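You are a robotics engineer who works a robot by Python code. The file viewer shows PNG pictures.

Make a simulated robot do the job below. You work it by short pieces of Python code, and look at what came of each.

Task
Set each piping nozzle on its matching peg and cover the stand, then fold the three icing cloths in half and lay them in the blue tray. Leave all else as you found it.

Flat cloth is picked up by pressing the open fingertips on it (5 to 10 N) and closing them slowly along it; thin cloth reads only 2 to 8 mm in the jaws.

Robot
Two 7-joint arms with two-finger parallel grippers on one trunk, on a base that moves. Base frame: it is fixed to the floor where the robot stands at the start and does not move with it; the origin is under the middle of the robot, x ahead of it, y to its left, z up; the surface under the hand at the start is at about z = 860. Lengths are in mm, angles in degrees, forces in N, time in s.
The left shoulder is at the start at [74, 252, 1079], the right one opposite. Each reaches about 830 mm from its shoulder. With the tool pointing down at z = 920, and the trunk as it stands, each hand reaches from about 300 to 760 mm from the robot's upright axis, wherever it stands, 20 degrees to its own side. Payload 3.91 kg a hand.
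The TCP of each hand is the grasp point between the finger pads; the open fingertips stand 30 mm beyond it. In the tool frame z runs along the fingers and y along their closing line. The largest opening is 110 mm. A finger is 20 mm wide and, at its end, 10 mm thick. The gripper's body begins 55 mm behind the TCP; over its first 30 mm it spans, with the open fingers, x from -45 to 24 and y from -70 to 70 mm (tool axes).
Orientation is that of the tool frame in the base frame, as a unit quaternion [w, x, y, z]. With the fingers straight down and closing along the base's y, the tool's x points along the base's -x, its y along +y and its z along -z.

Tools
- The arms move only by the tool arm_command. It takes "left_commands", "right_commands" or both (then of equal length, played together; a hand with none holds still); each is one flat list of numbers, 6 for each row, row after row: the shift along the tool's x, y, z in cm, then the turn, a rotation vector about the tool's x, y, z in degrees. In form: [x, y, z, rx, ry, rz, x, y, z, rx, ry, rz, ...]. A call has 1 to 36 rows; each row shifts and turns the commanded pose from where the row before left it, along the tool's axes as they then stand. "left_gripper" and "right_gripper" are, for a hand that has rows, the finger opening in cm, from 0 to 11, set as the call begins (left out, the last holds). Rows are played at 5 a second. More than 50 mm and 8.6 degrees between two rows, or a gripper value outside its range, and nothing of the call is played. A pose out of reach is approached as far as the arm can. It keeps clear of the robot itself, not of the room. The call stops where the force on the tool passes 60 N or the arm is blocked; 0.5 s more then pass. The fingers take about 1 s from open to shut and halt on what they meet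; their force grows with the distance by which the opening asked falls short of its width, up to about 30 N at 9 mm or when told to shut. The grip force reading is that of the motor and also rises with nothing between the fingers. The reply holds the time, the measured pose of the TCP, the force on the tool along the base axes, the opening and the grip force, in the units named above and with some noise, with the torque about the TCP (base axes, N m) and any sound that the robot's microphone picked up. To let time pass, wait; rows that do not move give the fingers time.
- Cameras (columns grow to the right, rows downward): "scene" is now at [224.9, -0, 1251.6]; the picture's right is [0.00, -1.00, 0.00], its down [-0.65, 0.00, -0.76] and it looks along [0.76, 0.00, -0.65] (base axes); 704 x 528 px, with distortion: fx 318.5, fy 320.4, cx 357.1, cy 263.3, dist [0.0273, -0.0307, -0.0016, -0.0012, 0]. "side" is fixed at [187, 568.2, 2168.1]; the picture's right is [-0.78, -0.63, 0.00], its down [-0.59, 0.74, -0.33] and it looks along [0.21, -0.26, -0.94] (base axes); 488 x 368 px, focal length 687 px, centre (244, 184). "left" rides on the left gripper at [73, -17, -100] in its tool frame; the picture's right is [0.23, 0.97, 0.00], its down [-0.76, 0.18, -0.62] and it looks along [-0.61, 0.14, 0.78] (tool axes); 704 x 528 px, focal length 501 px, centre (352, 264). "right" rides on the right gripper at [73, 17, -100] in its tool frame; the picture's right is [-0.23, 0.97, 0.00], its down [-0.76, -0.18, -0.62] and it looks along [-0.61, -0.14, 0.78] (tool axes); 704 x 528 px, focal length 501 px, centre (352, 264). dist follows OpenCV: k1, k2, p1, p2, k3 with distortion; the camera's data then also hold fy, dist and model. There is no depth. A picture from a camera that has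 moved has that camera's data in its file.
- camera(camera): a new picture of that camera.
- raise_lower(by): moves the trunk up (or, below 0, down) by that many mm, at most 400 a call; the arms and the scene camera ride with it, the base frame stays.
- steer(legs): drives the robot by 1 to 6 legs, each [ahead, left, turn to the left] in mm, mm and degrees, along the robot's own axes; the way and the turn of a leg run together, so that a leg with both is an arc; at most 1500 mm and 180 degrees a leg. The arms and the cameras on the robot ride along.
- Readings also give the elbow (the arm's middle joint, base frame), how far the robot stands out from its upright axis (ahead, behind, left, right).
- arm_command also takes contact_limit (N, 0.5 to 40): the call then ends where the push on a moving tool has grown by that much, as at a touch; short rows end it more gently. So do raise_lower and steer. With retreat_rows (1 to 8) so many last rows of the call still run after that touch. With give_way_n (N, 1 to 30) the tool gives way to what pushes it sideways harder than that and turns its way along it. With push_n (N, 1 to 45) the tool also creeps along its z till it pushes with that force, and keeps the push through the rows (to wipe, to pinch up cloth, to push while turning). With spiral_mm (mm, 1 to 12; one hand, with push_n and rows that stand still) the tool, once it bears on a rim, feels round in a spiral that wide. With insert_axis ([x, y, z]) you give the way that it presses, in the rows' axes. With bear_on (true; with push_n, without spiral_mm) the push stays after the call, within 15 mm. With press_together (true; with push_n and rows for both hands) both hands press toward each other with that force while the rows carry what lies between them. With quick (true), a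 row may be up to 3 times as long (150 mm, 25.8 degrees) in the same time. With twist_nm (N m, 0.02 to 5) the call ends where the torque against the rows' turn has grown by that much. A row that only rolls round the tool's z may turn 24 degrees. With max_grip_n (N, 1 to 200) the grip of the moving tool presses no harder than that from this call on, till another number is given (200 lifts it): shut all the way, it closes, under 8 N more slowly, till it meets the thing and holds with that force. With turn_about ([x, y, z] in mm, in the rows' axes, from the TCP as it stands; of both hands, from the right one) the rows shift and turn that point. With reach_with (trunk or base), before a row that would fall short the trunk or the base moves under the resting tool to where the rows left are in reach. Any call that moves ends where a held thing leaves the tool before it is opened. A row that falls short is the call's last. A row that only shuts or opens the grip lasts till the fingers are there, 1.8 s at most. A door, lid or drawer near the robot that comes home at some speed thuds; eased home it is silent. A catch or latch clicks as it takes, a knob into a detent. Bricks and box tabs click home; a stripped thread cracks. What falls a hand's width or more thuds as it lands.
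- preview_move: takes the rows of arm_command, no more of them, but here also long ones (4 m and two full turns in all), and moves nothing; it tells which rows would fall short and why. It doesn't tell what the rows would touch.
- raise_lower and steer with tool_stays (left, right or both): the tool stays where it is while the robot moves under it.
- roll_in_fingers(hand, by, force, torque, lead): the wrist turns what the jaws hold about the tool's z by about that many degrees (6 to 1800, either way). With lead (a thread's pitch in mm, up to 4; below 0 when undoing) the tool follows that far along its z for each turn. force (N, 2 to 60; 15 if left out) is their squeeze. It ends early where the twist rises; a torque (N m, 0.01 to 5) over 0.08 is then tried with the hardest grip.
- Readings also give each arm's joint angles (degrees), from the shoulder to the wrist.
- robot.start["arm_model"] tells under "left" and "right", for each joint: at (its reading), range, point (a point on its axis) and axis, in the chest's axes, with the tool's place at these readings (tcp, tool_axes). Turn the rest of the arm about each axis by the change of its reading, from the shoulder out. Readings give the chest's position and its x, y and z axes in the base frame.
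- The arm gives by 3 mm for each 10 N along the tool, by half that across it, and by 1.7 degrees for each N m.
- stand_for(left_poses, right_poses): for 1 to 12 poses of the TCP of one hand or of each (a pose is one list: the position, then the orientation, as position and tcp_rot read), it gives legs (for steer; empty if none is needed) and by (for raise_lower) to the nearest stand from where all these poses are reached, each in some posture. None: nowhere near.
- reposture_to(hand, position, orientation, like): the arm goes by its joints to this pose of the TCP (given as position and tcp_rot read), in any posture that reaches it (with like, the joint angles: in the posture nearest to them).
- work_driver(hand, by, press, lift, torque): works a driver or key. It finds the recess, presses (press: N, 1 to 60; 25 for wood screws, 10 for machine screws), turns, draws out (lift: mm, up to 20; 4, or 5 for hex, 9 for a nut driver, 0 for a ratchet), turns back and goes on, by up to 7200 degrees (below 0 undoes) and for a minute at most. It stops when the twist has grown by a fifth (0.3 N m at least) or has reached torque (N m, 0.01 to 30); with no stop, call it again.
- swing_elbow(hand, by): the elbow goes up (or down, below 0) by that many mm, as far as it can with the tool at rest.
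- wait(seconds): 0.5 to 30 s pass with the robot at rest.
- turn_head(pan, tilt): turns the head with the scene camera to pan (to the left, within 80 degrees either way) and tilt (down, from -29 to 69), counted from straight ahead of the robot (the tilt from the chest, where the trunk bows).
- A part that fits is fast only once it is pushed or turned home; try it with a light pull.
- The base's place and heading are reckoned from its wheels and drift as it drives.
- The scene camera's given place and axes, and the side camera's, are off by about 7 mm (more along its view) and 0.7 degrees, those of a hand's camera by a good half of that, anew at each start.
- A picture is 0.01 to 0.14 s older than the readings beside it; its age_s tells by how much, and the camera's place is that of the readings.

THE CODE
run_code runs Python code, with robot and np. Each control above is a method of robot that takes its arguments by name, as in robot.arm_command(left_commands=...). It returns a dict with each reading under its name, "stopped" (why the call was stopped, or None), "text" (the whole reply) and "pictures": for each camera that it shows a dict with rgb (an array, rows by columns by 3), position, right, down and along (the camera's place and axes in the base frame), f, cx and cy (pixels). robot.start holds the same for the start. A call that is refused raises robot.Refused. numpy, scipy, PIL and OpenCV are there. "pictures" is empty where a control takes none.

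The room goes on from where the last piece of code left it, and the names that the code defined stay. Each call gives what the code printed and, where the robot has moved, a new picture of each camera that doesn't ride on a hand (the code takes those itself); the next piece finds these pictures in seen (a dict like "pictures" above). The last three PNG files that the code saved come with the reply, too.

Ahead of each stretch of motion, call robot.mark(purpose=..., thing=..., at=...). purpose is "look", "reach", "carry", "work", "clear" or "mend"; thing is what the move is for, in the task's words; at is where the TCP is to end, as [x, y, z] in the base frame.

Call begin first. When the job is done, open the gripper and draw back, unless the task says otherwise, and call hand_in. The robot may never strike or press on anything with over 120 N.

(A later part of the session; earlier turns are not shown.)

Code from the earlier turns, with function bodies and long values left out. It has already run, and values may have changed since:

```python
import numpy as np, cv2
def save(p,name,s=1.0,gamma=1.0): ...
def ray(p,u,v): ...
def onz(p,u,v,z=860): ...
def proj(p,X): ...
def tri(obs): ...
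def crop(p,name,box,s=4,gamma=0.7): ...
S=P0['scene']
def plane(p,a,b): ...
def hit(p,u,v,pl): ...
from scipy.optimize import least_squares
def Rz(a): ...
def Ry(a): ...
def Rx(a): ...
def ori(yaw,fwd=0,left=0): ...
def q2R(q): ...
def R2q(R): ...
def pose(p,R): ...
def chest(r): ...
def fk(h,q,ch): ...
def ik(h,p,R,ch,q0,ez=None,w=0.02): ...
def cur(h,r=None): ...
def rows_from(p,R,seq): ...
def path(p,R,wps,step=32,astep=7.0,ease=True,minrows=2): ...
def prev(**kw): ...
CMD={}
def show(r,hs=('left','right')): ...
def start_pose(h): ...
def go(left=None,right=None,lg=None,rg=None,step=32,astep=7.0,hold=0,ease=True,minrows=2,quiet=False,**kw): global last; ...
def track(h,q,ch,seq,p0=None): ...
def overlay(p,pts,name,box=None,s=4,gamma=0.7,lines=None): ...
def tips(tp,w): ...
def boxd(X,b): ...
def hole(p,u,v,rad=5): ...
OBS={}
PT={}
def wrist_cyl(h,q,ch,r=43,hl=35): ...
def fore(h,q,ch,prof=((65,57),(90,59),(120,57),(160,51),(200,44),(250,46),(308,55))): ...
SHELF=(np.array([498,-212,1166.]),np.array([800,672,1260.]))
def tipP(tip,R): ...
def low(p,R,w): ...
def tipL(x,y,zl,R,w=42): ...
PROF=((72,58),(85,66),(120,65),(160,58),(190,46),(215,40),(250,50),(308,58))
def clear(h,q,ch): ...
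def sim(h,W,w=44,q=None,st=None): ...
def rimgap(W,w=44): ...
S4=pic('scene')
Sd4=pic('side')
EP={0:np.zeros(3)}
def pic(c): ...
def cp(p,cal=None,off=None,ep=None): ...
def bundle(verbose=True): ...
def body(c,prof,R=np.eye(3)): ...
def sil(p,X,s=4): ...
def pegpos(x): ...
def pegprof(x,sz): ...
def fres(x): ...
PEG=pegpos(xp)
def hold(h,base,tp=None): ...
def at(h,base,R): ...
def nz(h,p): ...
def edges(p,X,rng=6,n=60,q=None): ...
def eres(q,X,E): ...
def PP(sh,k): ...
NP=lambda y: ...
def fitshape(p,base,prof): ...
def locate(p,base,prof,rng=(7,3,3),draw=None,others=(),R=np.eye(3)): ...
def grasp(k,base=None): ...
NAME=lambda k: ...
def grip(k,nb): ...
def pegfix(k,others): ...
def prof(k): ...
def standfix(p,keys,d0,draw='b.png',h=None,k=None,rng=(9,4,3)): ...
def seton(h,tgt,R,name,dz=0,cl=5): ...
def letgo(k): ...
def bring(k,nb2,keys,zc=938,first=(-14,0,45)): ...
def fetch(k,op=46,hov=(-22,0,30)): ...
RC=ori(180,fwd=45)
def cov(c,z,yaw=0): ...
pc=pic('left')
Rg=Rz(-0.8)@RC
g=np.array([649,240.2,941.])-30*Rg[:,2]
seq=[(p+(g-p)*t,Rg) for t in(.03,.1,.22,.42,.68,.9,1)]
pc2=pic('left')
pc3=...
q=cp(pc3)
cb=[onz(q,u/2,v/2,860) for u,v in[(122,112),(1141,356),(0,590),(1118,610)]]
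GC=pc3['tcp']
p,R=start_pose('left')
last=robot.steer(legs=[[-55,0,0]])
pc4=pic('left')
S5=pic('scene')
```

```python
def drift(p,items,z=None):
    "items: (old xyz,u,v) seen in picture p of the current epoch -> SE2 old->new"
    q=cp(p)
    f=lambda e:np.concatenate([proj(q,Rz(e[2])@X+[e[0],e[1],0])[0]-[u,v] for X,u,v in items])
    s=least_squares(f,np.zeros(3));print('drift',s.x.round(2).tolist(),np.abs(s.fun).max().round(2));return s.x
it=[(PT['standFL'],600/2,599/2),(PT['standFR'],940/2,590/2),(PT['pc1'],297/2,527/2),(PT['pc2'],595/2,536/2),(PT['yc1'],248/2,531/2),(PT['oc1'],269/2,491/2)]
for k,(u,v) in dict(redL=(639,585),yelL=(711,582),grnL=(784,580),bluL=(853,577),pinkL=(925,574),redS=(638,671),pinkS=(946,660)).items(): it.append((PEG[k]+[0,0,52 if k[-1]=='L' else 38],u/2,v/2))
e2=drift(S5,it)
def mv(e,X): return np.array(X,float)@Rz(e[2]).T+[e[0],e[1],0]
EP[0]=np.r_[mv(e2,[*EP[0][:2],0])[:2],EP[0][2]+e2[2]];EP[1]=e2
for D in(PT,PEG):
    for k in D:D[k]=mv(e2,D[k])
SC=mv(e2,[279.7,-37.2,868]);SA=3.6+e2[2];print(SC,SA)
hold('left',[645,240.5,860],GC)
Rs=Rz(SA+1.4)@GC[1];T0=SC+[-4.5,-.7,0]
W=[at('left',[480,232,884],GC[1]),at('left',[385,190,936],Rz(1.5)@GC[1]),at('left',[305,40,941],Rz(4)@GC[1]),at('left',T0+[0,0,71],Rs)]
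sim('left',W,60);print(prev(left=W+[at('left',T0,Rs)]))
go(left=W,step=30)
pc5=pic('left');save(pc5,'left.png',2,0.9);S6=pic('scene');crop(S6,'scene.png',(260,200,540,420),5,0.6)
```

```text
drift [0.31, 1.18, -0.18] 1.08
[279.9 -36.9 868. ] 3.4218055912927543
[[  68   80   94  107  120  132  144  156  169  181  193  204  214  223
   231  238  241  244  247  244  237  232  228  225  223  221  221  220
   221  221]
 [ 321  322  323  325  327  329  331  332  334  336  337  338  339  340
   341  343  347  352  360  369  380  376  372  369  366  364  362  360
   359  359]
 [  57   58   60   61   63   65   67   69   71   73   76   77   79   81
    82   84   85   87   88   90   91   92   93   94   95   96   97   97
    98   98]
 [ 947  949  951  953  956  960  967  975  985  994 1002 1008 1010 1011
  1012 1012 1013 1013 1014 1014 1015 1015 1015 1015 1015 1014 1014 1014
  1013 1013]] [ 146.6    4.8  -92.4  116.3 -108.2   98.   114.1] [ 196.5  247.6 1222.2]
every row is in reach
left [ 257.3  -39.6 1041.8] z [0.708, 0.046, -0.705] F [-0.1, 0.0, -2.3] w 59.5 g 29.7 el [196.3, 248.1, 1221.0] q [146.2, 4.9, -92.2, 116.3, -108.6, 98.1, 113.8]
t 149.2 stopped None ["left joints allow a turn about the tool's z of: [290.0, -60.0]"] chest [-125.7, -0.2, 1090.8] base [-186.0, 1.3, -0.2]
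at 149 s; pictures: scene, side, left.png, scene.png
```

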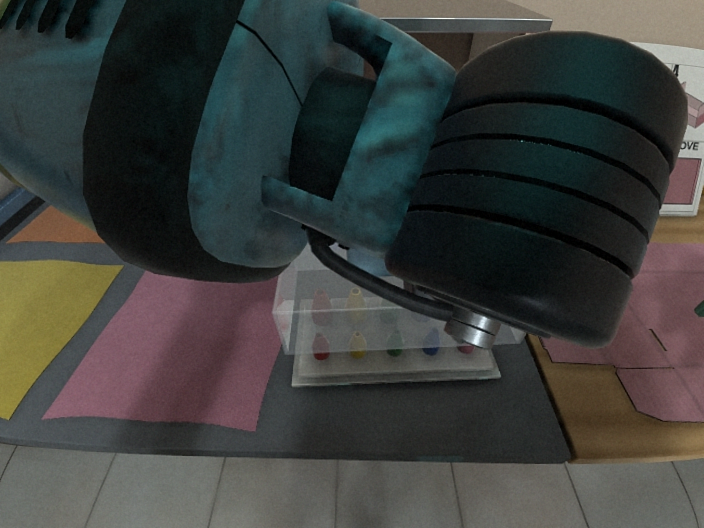

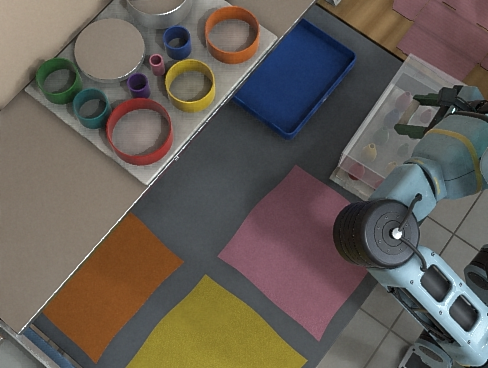

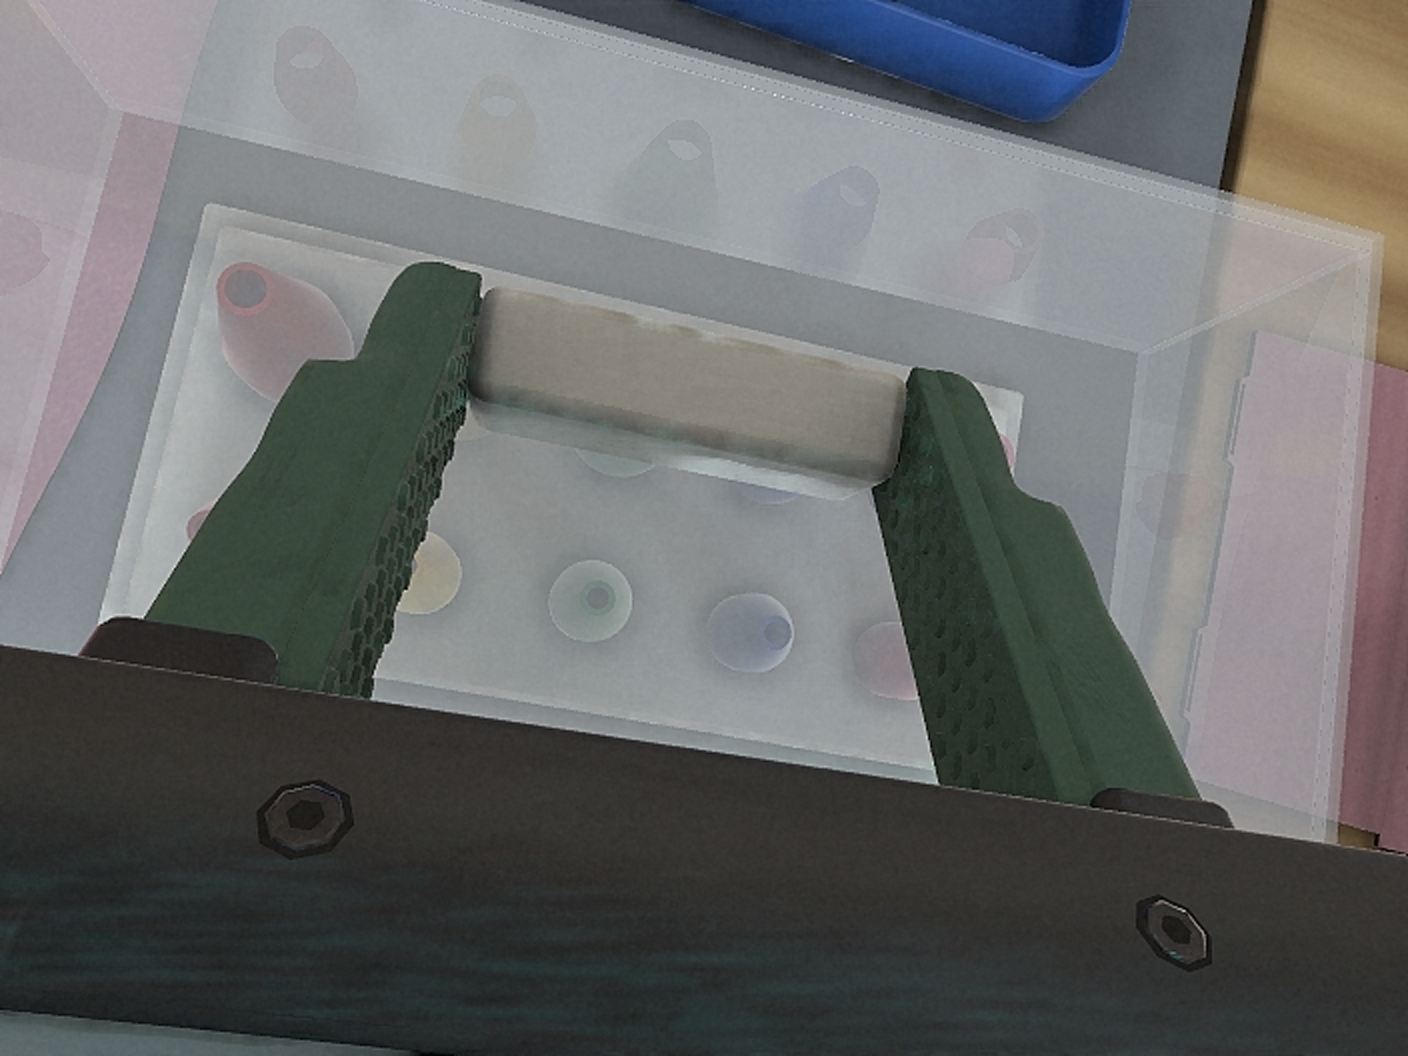

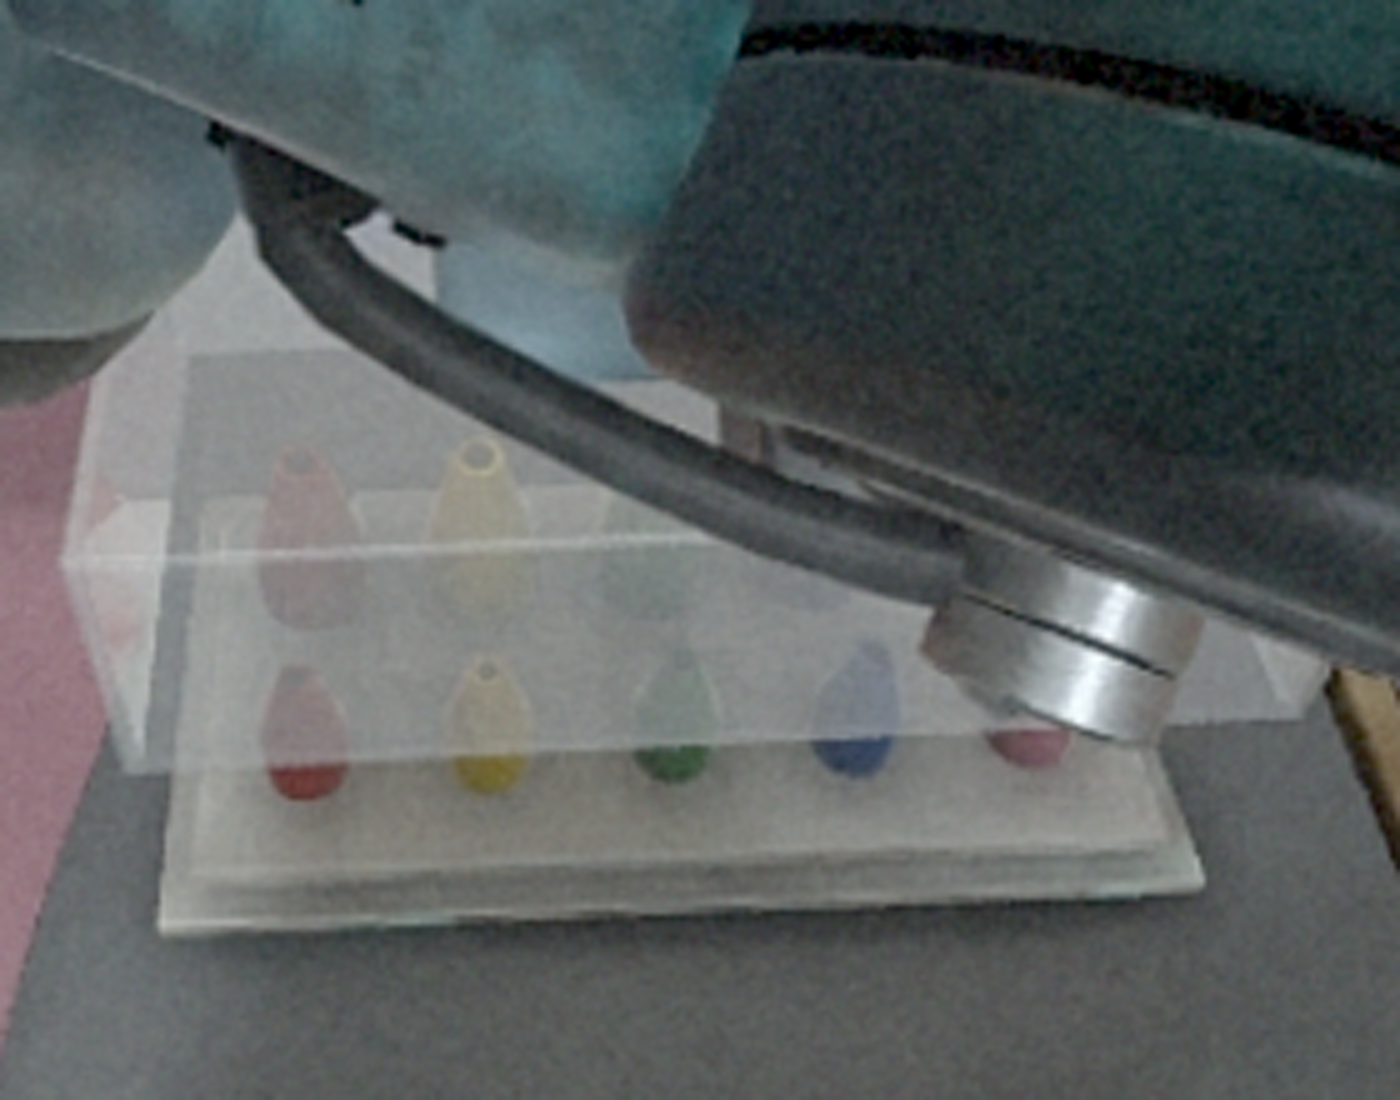

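```python
def cmp(p,cpts,spts):
    q=cp(p);zb=nz('left',p)[2]
    A=[onz(q,u/2,v/2,zb) for u,v in cpts];B=[onz(q,u/2,v/2,868) for u,v in spts]
    for X in(A,B):
        d=X[0]-X[1];print('mid',(X[0]+X[1])/2,'len',round(np.linalg.norm(d),1),'yaw',round(np.degrees(np.arctan2(-d[0],d[1])),2))
    return A,B
A,B=cmp(pc5,[(122,112),(1141,356)],[(205,203),(1025,393)])
q=cp(S6);zb=nz('left',pc5)[2]
for z,pts in((zb,[(125,774),(1299,718)]),(868,[(160,922),(1206,880)])):
    X=[onz(q,260+u/5,200+v/5,z) for u,v in pts];d=X[0]-X[1];print('scene near edge mid',(X[0]+X[1])/2,round(np.linalg.norm(d),1),round(np.degrees(np.arctan2(-d[0],d[1])),2))
go(left=[at('left',T0+[0,0,14],Rs)],step=16)
pc6=pic('left');save(pc6,'left.png',2,1.3);S7=pic('scene');crop(S7,'scene.png',(260,260,540,420),5,0.8)
```

```text
mid [331.3 -33.4 939.6] len 239.4 yaw 2.78
mid [340.1 -31.3 868. ] len 251.6 yaw 2.68
scene near edge mid [215.1 -42.1 939.6] 247.4 4.11
scene near edge mid [215.6 -41.5 868. ] 253.2 3.48
left [257.1 -39.2 984.1] z [0.706, 0.049, -0.706] F [-0.4, 0.0, -2.0] w 59.5 g 30.0 el [207.1, 239.1, 1194.0] q [141.8, 3.2, -98.4, 118.4, -114.5, 96.2, 119.4]
t 150.7 stopped None ["left joints allow a turn about the tool's z of: [250.0, -60.0]"] chest [-125.5, -0.2, 1090.1] base [-186.0, 1.3, -0.2]
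at 151 s; pictures: scene, side, left.png, scene.png
```

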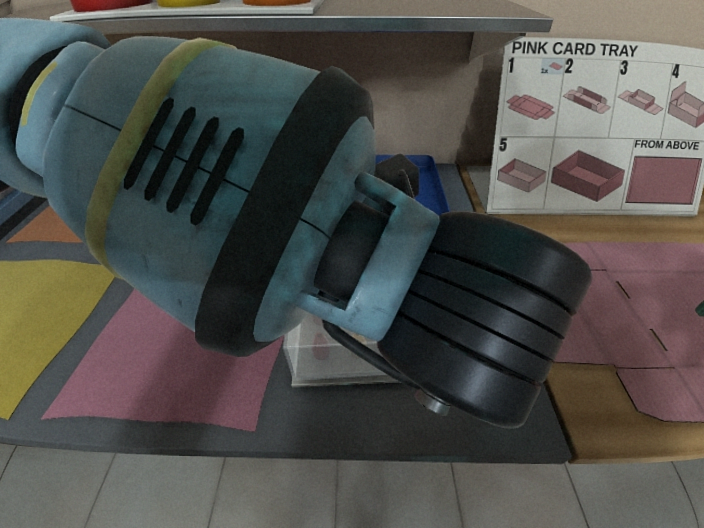

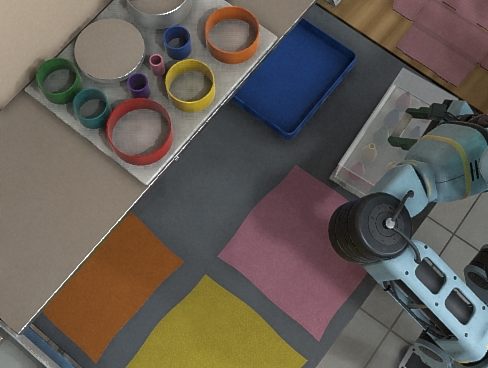

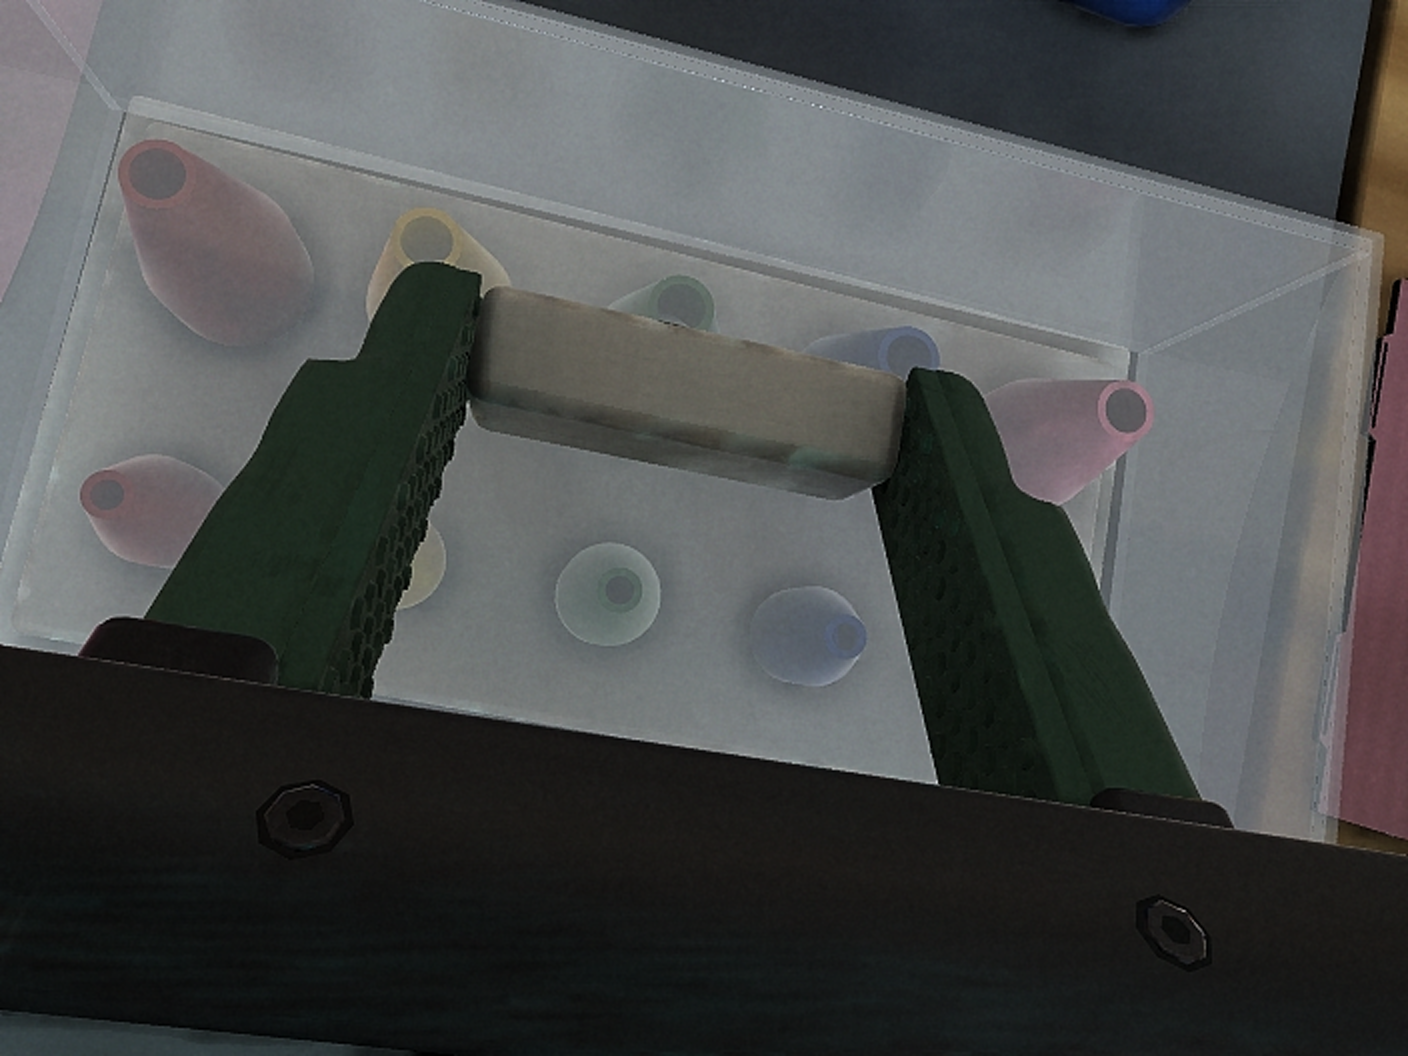

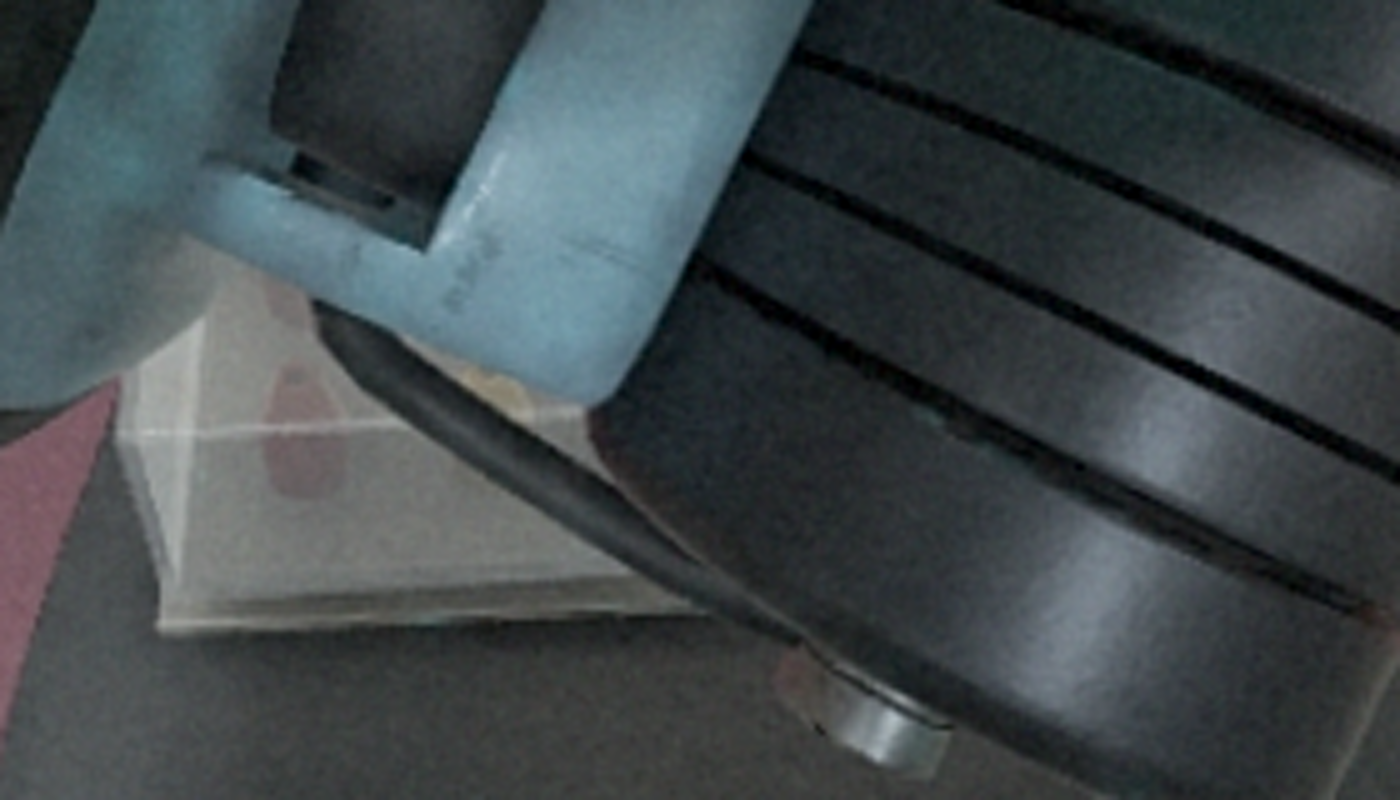

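```python
crop(pc6,'a.png',(0,20,200,340),4,1.6);crop(pc6,'b.png',(460,130,640,330),6,1.6)
A,B=cmp(pc6,[(122,112),(1141,356)],[(131,96),(1131,345)])
q=cp(pc6);Q=Rz(2.7);loc=lambda X:Q.T@(X-np.r_[T0[:2],0])
zb=nz('left',pc6)[2]
print('cover inner',[loc(X) for X in A],'plate',[loc(X) for X in B])
print('deck far',[loc(onz(q,u/2,v/2,876)) for u,v in[(300,160),(980,327)]],'near',[loc(onz(q,u/2,v/2,876)) for u,v in[(60,640),(500,712)]])
```

```text
mid [331.2 -32.7 881.9] len 239.5 yaw 3.23
mid [340.1 -31.8 868. ] len 250.4 yaw 2.79
cover inner [array([ 54.9, 122. , 881.9]), array([  57.1, -117.5,  881.9])] plate [array([ 64.7, 127.9, 868. ]), array([  65.1, -122.4,  868. ])]
deck far [array([ 56.4,  86.5, 876. ]), array([ 56.7, -77.5, 876. ])] near [array([-57. , 108.9, 876. ]), array([-55.7,  17.6, 876. ])]
at 151 s; pictures: a.png, b.png
```

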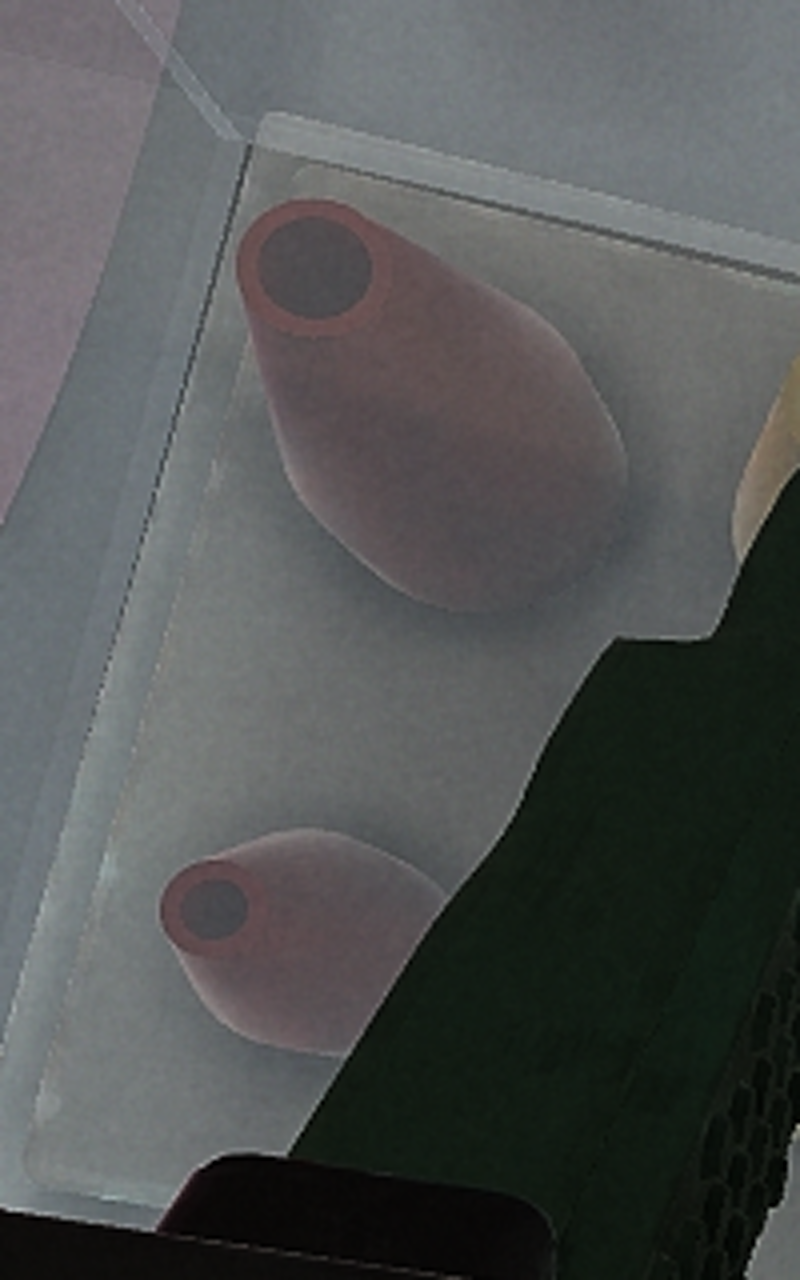

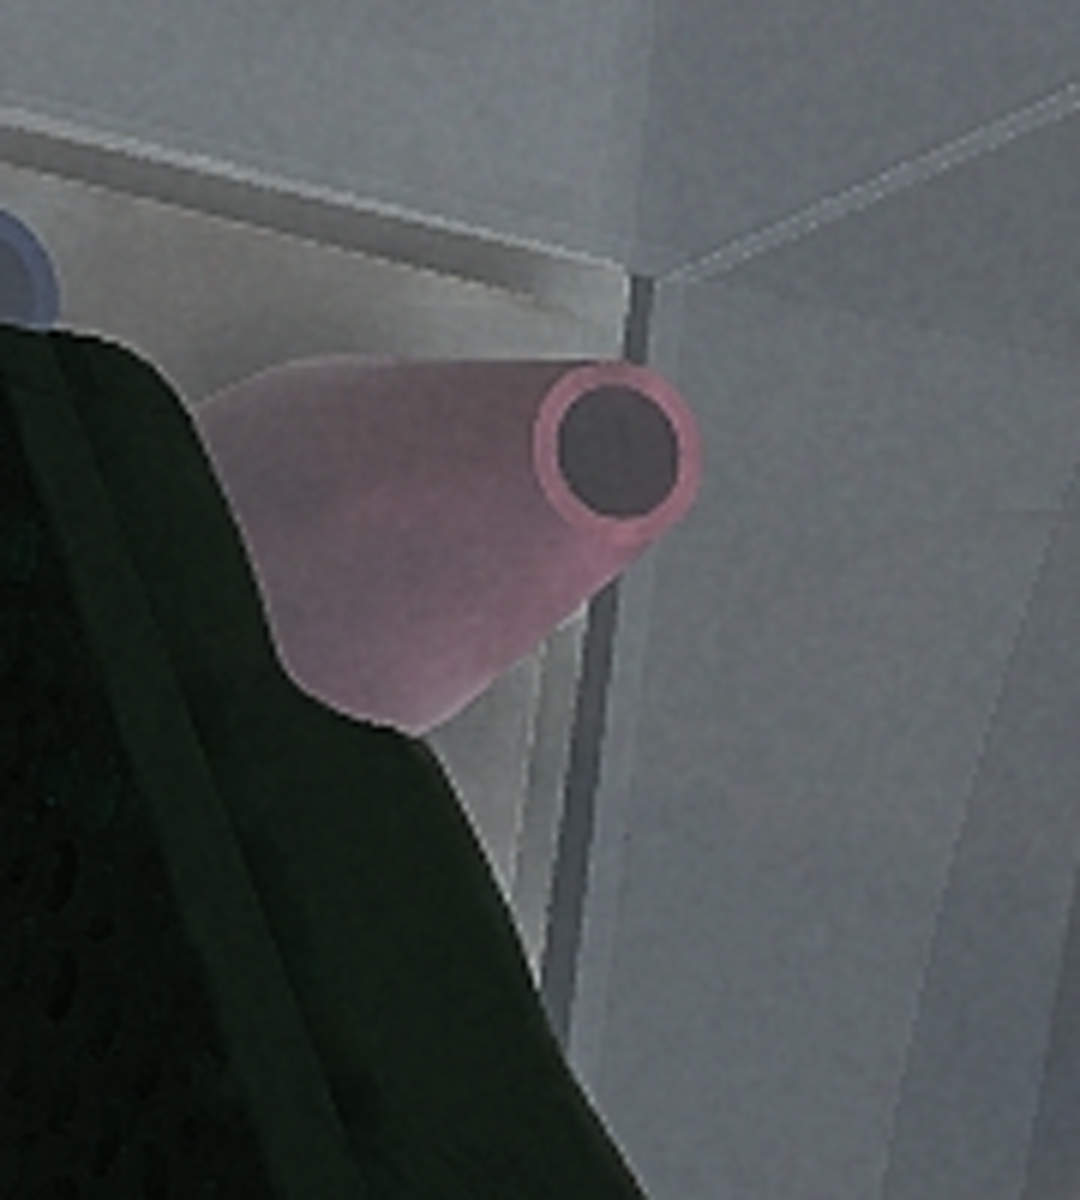

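```python
T1=T0+Q@[3.3,.5,0];Rs2=Rz(-.45)@Rs
go(left=[at('left',T1+[0,0,11],Rs2),at('left',T1+[0,0,-2],Rs2)],step=4,ease=False,contact_limit=5)
pc7=pic('left');print(nz('left',pc7));save(pc7,'left.png',1.6,1.3)
```

```text
left [260.2 -38.8 971.3] z [0.711, 0.046, -0.702] F [-0.5, 0.1, -0.3] w 59.5 g 30.1 el [210.0, 237.9, 1186.1] q [140.6, 3.1, -100.0, 118.6, -116.8, 95.5, 119.6]
t 152.6 stopped stopped in row 5 (left hand): the force on the tool changed by as much as was asked; the commanded pose now lies on the row's line, as far along as the tool got ["left joints allow a turn about the tool's z of: [240.0, -60.0]", "stopped in row 5 (left hand): the force on the tool changed by as much as was asked; the commanded pose now lies on the row's line, as far along as the tool got"] chest [-125.7, -0.2, 1090.1] base [-186.0, 1.3, -0.2]
[278.3 -37.1 869.2]
at 153 s; pictures: scene, side, left.png
```

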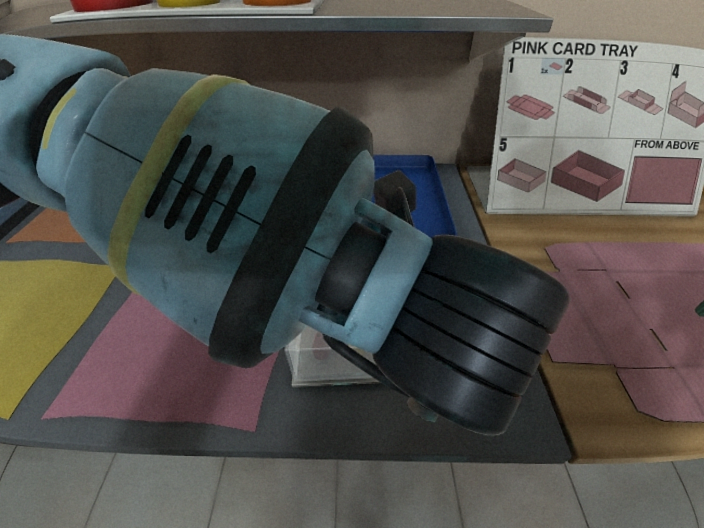

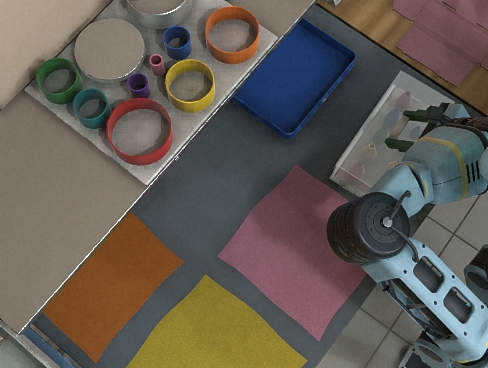

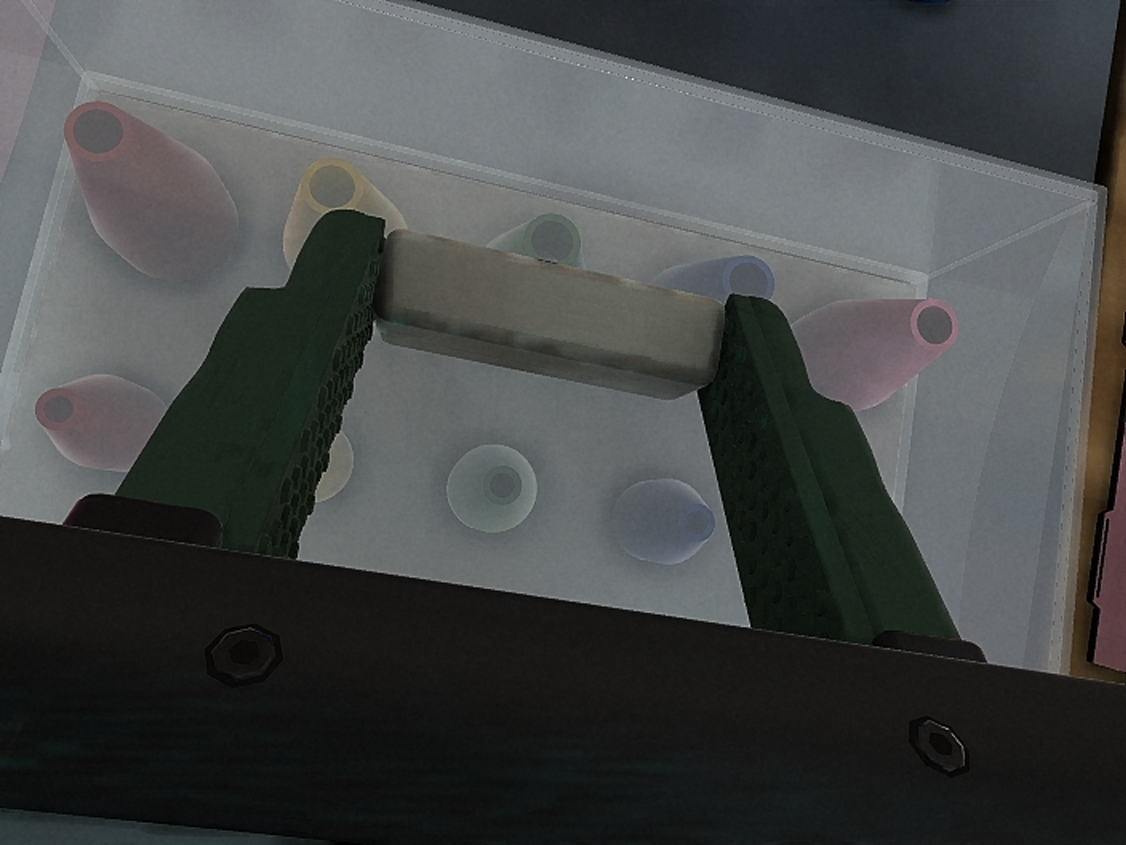

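```python
robot.mark(purpose='clear',thing="the stand's cover",at=[230,150,1000])
go(left=[],lg=76,quiet=True)
cS5=cp(S5)
CL={}
CL['pink']=np.array([onz(cS5,u/2,v/2,861.5) for u,v in[(297,527),(595,536),(510,863),(84,837)]]);print('pink',CL['pink'])
cs=cp(Sd4)
print('pink side',[onz(cs,u,v,861.5) for u,v in[(218,256),(297,166),(396,241),(319,341)]])
print('yellow',[onz(cS5,u/2,v/2,861.5) for u,v in[(248,531),(18,838)]],onz(cs,307,361,861.5))
print('orange',[onz(cS5,u/2,v/2,861.5) for u,v in[(269,491),(14,484)]],[onz(cp(S4),u/2,v/2,861.5) for u,v in[(150,367)]],onz(cp(S),295/2,500/2,861.5))
print('tray rim',[onz(cS5,u/2,v/2,892) for u,v in[(636,462),(911,466),(770,474),(760,311),(658,318),(866,319)]])
def tp(x,y,z,R): return tipP([x,y,z],R)
def plan(yc=236,x0=190,x1=380,xa=497,lf=(0,18,18,18),ls=(-25,-55,-55,-20),rf=(20,33,33,33),rs=(35,68,68,15),zh=1000,yt=45):
    dx=xa-x0
    Lw=[tp(x0,yc,863,ori(0,lf[0],0)),tp(x0+25,yc-5,985,ori(0,lf[0]+4,ls[0])),tp(xa-30,165,zh,ori(0,lf[1],ls[1])),tp(xa,yt,zh-5,ori(0,lf[2],ls[2])),tp(xa,yt-75,935,ori(0,lf[3],(ls[2]+ls[3])/2)),tp(xa,yt-130,875,ori(0,lf[3],ls[3]))]
    Rw=[tp(x1,yc,866,ori(180,rf[0],0)),tp(x1+25,yc-5,985,ori(180,rf[0]+4,rs[0])),tp(x1+dx-30,165,zh,ori(180,rf[1],rs[1])),tp(x1+dx,yt,zh-5,ori(180,rf[2],rs[2])),tp(x1+dx,yt-75,935,ori(180,rf[3],(rs[2]+rs[3])/2+6)),tp(x1+dx,yt-130,875,ori(180,rf[3],rs[3]))]
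    return Lw,Rw
def simarm(h,W,ch,q0,ez):
    q,e,pts=ik(h,*W[0],ch,q0,ez);print(h,'start',q,round(e,1),pts[3])
    seq=path(*W[0],W[1:],step=30,astep=7,ease=False);o=track(h,q,ch,seq)
    A=np.array([x[0] for x in o]);print(' min',A.min(0),'max',A.max(0),'err',max(np.linalg.norm(fk(h,x[0],ch)[0]-s[0]) for x,s in zip(o,seq)).round(1))
    print(np.array([[*clear(h,x[0],ch),x[0][5],x[1][3][2]] for x in o]).T.round().astype(int))
    return o
np.set_printoptions(linewidth=200)
c0,C0=chest(last);chB=(c0+[61,129,0],C0)
Lw,Rw=plan()
oL=simarm('left',Lw,chB,[135,50,-100,130,-80,80,-120],1130)
oR=simarm('right',Rw,chB,[130,5,-100,90,-80,80,80],1110)
```

```text
pink [[414.1 360.8 861.5]
 [408.2 110.2 861.5]
 [158.  117.7 861.5]
 [163.1 365.4 861.5]]
pink side [array([413.6, 358.7, 861.5]), array([404.8, 113.6, 861.5]), array([158.4, 119.3, 861.5]), array([163.6, 368.2, 861.5])]
yellow [array([408.6, 399.4, 861.5]), array([158.9, 406.6, 861.5])] [159.6 411.2 861.5]
orange [array([458.4, 407.6, 861.5]), array([463.8, 654.5, 861.5])] [array([717.6, 652.2, 861.5])] [706.7 400.1 861.5]
tray rim [array([467.6,  79.9, 892. ]), array([ 465.8, -155. ,  892. ]), array([453.6, -34.7, 892. ]), array([746.6, -34.8, 892. ]), array([727.8,  82.7, 892. ]), array([ 728.1, -155.1,  892. ])]
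left start [131.9  33.2 -99.4 140.  -86.8  80.9 -73.8] 0.0 [ 245.9  535.9 1130. ]
 min [ 118.9  -18.7  -97.8   43.3  -91.1   39.9 -115. ] max [138.   55.7 -80.1 141.9 -72.1  79.  -77.1] err 0.0
[[ 188  208  226  233  229  216  197  170  135  103   77   60   53   44   37   33   32   32   36   42   47   54   64]
 [ 226  230  240  250  256  258  257  251  240  228  219  217  219  217  211  214  223  239  262  278  245  212  183]
 [  79   77   75   71   68   65   62   59   55   52   49   45   42   42   41   40   40   43   45   48   52   56   60]
 [1144 1152 1153 1145 1136 1128 1119 1111 1104 1096 1087 1079 1074 1076 1078 1080 1084 1095 1100 1102 1103 1099 1090]]
right start [ 127.1   -4.6  -97.4   87.4 -103.8   83.1   93.3] 0.0 [ 279.1  -69.3 1110.1]
 min [ 107.7   -0.2  -93.8   42.5 -112.4   34.6   21. ] max [129.   22.5 -54.4 104.  -71.9  80.4 100.7] err 0.0
[[ 134  130  126  123  121  117  106   89   59   31   24   33   36   44   44   45   47   49   43   47   53   54   53   51   51   50]
 [ 178  163  152  146  147  152  158  159  153  141  132  125  121  120  110   92   76   66   53   47   48   48   50   48   49   56]
 [  80   77   74   70   65   61   57   52   47   43   39   36   35   35   37   40   43   46   49   51   52   53   53   54   55   56]
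 [1119 1125 1127 1122 1111 1100 1089 1079 1069 1060 1050 1041 1031 1022 1022 1022 1022 1021 1027 1029 1031 1035 1039 1043 1046 1050]]
at 153 s; pictures: scene, side
```

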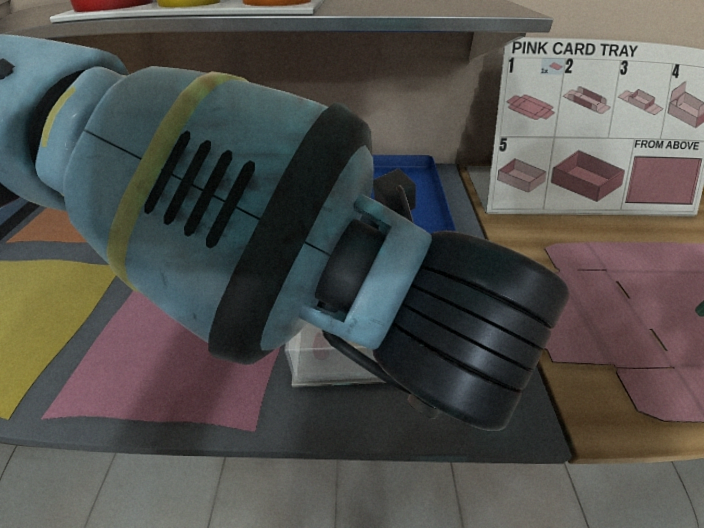

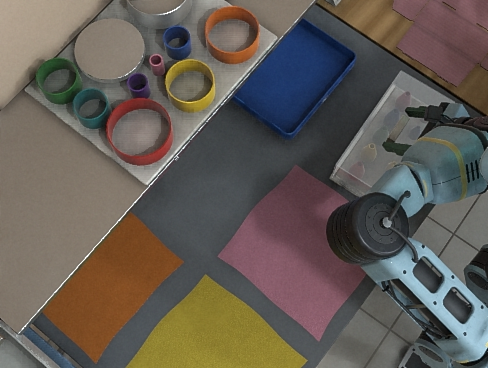

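```python
COVB=(np.array([212,-168,860.]),np.array([348,94,940.]));HANB=(np.array([270,-70,940.]),np.array([290,-5,962.]))
def lowclear(h,q,ch):
    p,R,pts=fk(h,q,ch)
    X=np.vstack(wrist_cyl(h,q,ch,41,34)+fore(h,q,ch,PROF))
    G=np.array([p+R@[x,y,z] for x in(-45,24) for y in(-70,70) for z in(-55,-85)]+[p+R@[x,y,z] for x in(55,92) for y in(-35,35) for z in(-85,-120)])
    U=pts[3]+(pts[1]-pts[3])*np.linspace(0,1,8)[:,None]
    d=min(min(boxd(np.vstack([X,G]),b).min(),boxd(U,b).min()-62) for b in(COVB,HANB))
    return d,G[:,2].min(),boxd(G,SHELF).min()
def simarm(h,W,ch,q0,ez):
    q,e,pts=ik(h,*W[0],ch,q0,ez) if ez else (np.array(q0),0,fk(h,q0,ch)[2]);print(h,'start',q,round(e,1),pts[3])
    seq=path(*W[0],W[1:],step=30,astep=7,ease=False);o=track(h,q,ch,seq)
    A=np.array([x[0] for x in o]);print(' min',A.min(0),'max',A.max(0),'err',max(np.linalg.norm(fk(h,x[0],ch)[0]-s[0]) for x,s in zip(o,seq)).round(1))
    print(np.array([[*clear(h,x[0],ch),*lowclear(h,x[0],ch),x[1][3][2]] for x in o]).T.round().astype(int))
    return o
bo=np.array([51,99,0.]);chB=(c0+bo,C0)
Lw,Rw=plan(yc=239,x0=192,x1=380,xa=503,ls=(-12,-50,-55,-20),lf=(0,20,20,18))
oL=simarm('left',Lw,chB,[135,50,-100,130,-80,80,-120],1130)
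oR=simarm('right',Rw,chB,[130,5,-100,90,-80,80,80],1150)
sh_=lambda W:[(p-bo,R) for p,R in W]
p,R=cur('left');pr_,Rr=cur('right')
pre_L=[(p+[-20,10,50],R),([200,120,1040],ori(90,15,0)),(Lw[0][0]-bo+[0,0,60],Lw[0][1])]
pre_R=[(pr_+[30,0,20],Rr),([340,-200,1050],ori(-140,10)),(Rw[0][0]-bo+[0,0,60],Rw[0][1])]
print(prev(left=pre_L+sh_(Lw),right=pre_R+sh_(Rw)))
```

```text
left start [ 133.    40.7 -101.2  140.9  -86.9   80.9  -80.5] 0.0 [ 212.6  543.4 1130. ]
 min [ 121.8  -14.   -99.    46.9  -88.5   38.6 -117.5] max [143.2  54.  -82.9 141.3 -69.2  82.3 -82.8] err 0.0
[[ 213  227  235  233  230  219  201  171  137  104   77   59   51   42   36   33   34   31   32   37   42   50   60]
 [ 249  255  261  265  268  269  268  264  257  247  238  233  233  235  231  233  239  253  273  274  241  209  181]
 [  94  124  153  167  172  176  180  182  183  184  187  180  170  150  124   99   82   73   62   51   42   35   32]
 [ 984 1017 1042 1052 1047 1040 1034 1027 1020 1012 1005  998  992  990  987  983  979  976  965  952  943  932  920]
 [ 298  277  261  251  239  217  188  154  119   87   61   44   38   36   37   40   43   51   68   88  106  128  151]
 [1149 1163 1171 1171 1162 1152 1142 1133 1125 1116 1107 1097 1089 1088 1087 1086 1087 1097 1101 1103 1105 1102 1093]]
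right start [ 135.5  -12.6 -107.2   78.   -92.2   73.1   91.4] 0.0 [ 252.3  -55.2 1150. ]
 min [ 112.2   -7.6 -104.1   32.3 -105.7   30.8   17. ] max [139.4  15.9 -60.6  97.4 -63.4  69.6 104.6] err 0.0
[[ 139  134  131  128  124  118  105   88   60   30   25   29   34   43   44   45   46   48   43   45   48   47   45   45   45   45]
 [ 199  183  172  164  158  157  156  153  148  134  124  121  118  116  107   90   72   60   50   47   47   47   48   48   49   52]
 [  70   70   75   77   73   67   62   68   84  102   86   68   51   37   35   35   37   42   50   55   57   61   63   65   66   66]
 [ 952  972  988  996  995  989  984  979  974  970  965  961  957  953  952  952  950  948  945  931  917  911  906  903  902  902]
 [ 125  103   88   78   72   64   48   31   34   39   45   52   56   60   60   61   63   64   68   76   85   89   94   99  106  112]
 [1165 1175 1180 1179 1170 1161 1149 1136 1122 1107 1088 1069 1054 1044 1043 1043 1044 1043 1047 1048 1048 1052 1055 1058 1061 1064]]
every row is in reach
at 153 s; pictures: scene, side
```

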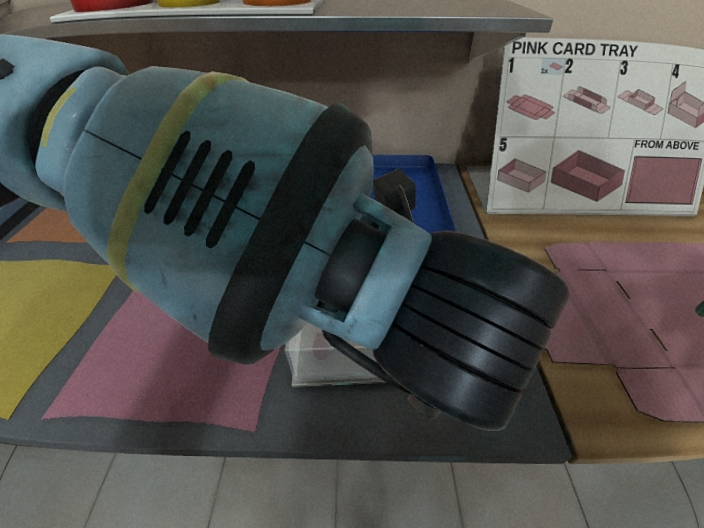

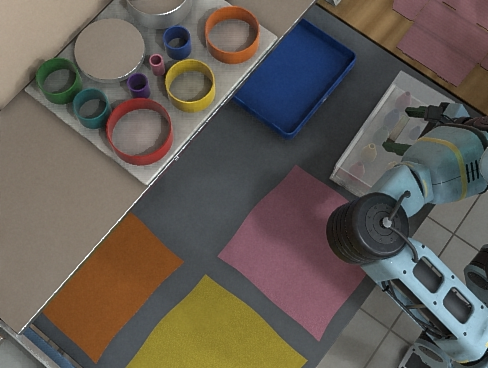

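```python
RL0=Rz(-1.6)@ori(0,0,0);RR0=Rz(-1.6)@ori(180,20,0)
nearP=np.array([190.5,241.7,861.5])+[-2,-1,0];farP=np.array([380.5,236.5,861.5])+[0,-1,0]
p,R=start_pose('left');pr_,Rr=start_pose('right')
Lh=tipP(nearP-bo+[0,0,75],RL0);Rh=tipP(farP-bo+[0,0,95],RR0)
WL=[(p+[-22,4,42],R),([205,90,1035],ori(105,18,0)),Lh]
WR=[(pr_+[22,15,25],Rr),([325,-190,1045],ori(-135,10)),([318,30,1035],ori(-170,18)),Rh]
for h,W in(('left',WL),('right',WR)):
    o=simarm(h,[start_pose(h)]+W,chest(last),last[h+'_joint angles'],None)
    print(o[-1][0],o[-1][1][3])
sL=path(*start_pose('left'),WL,40,7.5);sR=path(*start_pose('right'),WR,40,7.5,True,len(sL));print(len(sL),len(sR))
print(np.array([np.linalg.norm(a[0]-b[0]) for a,b in zip(sL,sR)]))
print(robot.preview_move(left_commands=rows_from(*start_pose('left'),sL),right_commands=rows_from(*start_pose('right'),sR))['text'])
```

```text
left start [ 140.5    3.3  -99.8  118.4 -116.3   95.4  119.2] 0 [ 210.   239.  1185.6]
 min [ 129.2    3.6  -95.7  120.2 -112.    89.4  -81.9] max [146.2  42.8 -79.5 139.6 -74.   98.2 119.2] err 0.0
[[ 216  220  221  223  224  227  229  233  236  240  243  245  247  248  251  253  255  257  259  260  261  262  262  262  261  260  258  256  254]
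 [ 366  374  381  389  395  399  403  406  407  396  388  382  379  375  370  365  361  357  354  351  349  347  346  345  344  344  344  344  345]
 [  77   92  101  109  116  123  129  135  139  142  145  148  151  155  159  162  162  158  154  149  143  137  132  126  118  109  101   93   87]
 [1009 1020 1023 1026 1029 1032 1035 1039 1043 1047 1051 1056 1061 1064 1065 1066 1066 1065 1063 1061 1058 1055 1052 1048 1043 1038 1033 1028 1021]
 [ 250  257  255  252  249  247  246  246  246  248  247  246  246  248  252  255  254  254  254  256  259  264  270  278  287  298  310  323  334]
 [1204 1212 1216 1218 1219 1219 1218 1216 1213 1210 1208 1205 1204 1201 1196 1191 1185 1180 1175 1169 1164 1158 1153 1148 1143 1138 1133 1128 1123]]
[129.2  41.4 -80.5 139.6 -74.7  94.9 -81.9] [ 160.6  447.6 1122.6]
right start [145.8  75.3 -99.5 120.7 -76.9  98.9 -44.4] 0 [  -7.7 -567.4 1122.4]
 min [ 145.   -11.4 -102.6   76.1  -83.    78.4  -43.8] max [149.6  70.7 -97.9 116.5 -74.2 100.3  87.6] err 0.0
[[ 248  229  210  190  171  158  154  156  160  165  171  176  181  184  185  187  187  188  189  190]
 [ 257  240  222  203  187  174  169  171  179  189  196  198  204  212  221  232  240  242  240  242]
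 [ 185  184  183  170  159  153  153  144  135  132  123  121  119  121  120  115  107   95   90   81]
 [1064 1072 1078 1082 1085 1086 1086 1085 1084 1082 1081 1079 1077 1075 1072 1070 1063 1051 1037 1021]
 [ 230  207  181  158  138  122  109  102  101  101  102  104  106  109  113  116  120  125  132  137]
 [1136 1145 1154 1164 1173 1183 1191 1199 1205 1211 1217 1223 1227 1231 1233 1234 1231 1224 1215 1203]]
[ 145.   -11.4 -102.6   76.1  -83.    78.4   87.6] [ 186.  -159.7 1203.5]
29 29
[330.  324.6 320.4 318.6 318.5 319.5 321.  322.2 322.8 321.9 319.2 314.  305.9 294.9 282.4 268.9 254.9 240.7 227.  214.2 203.  193.8 187.2 182.5 179.2 177.9 178.8 181.1 182.7]
every row is in reach
at 153 s; pictures: scene, side
```

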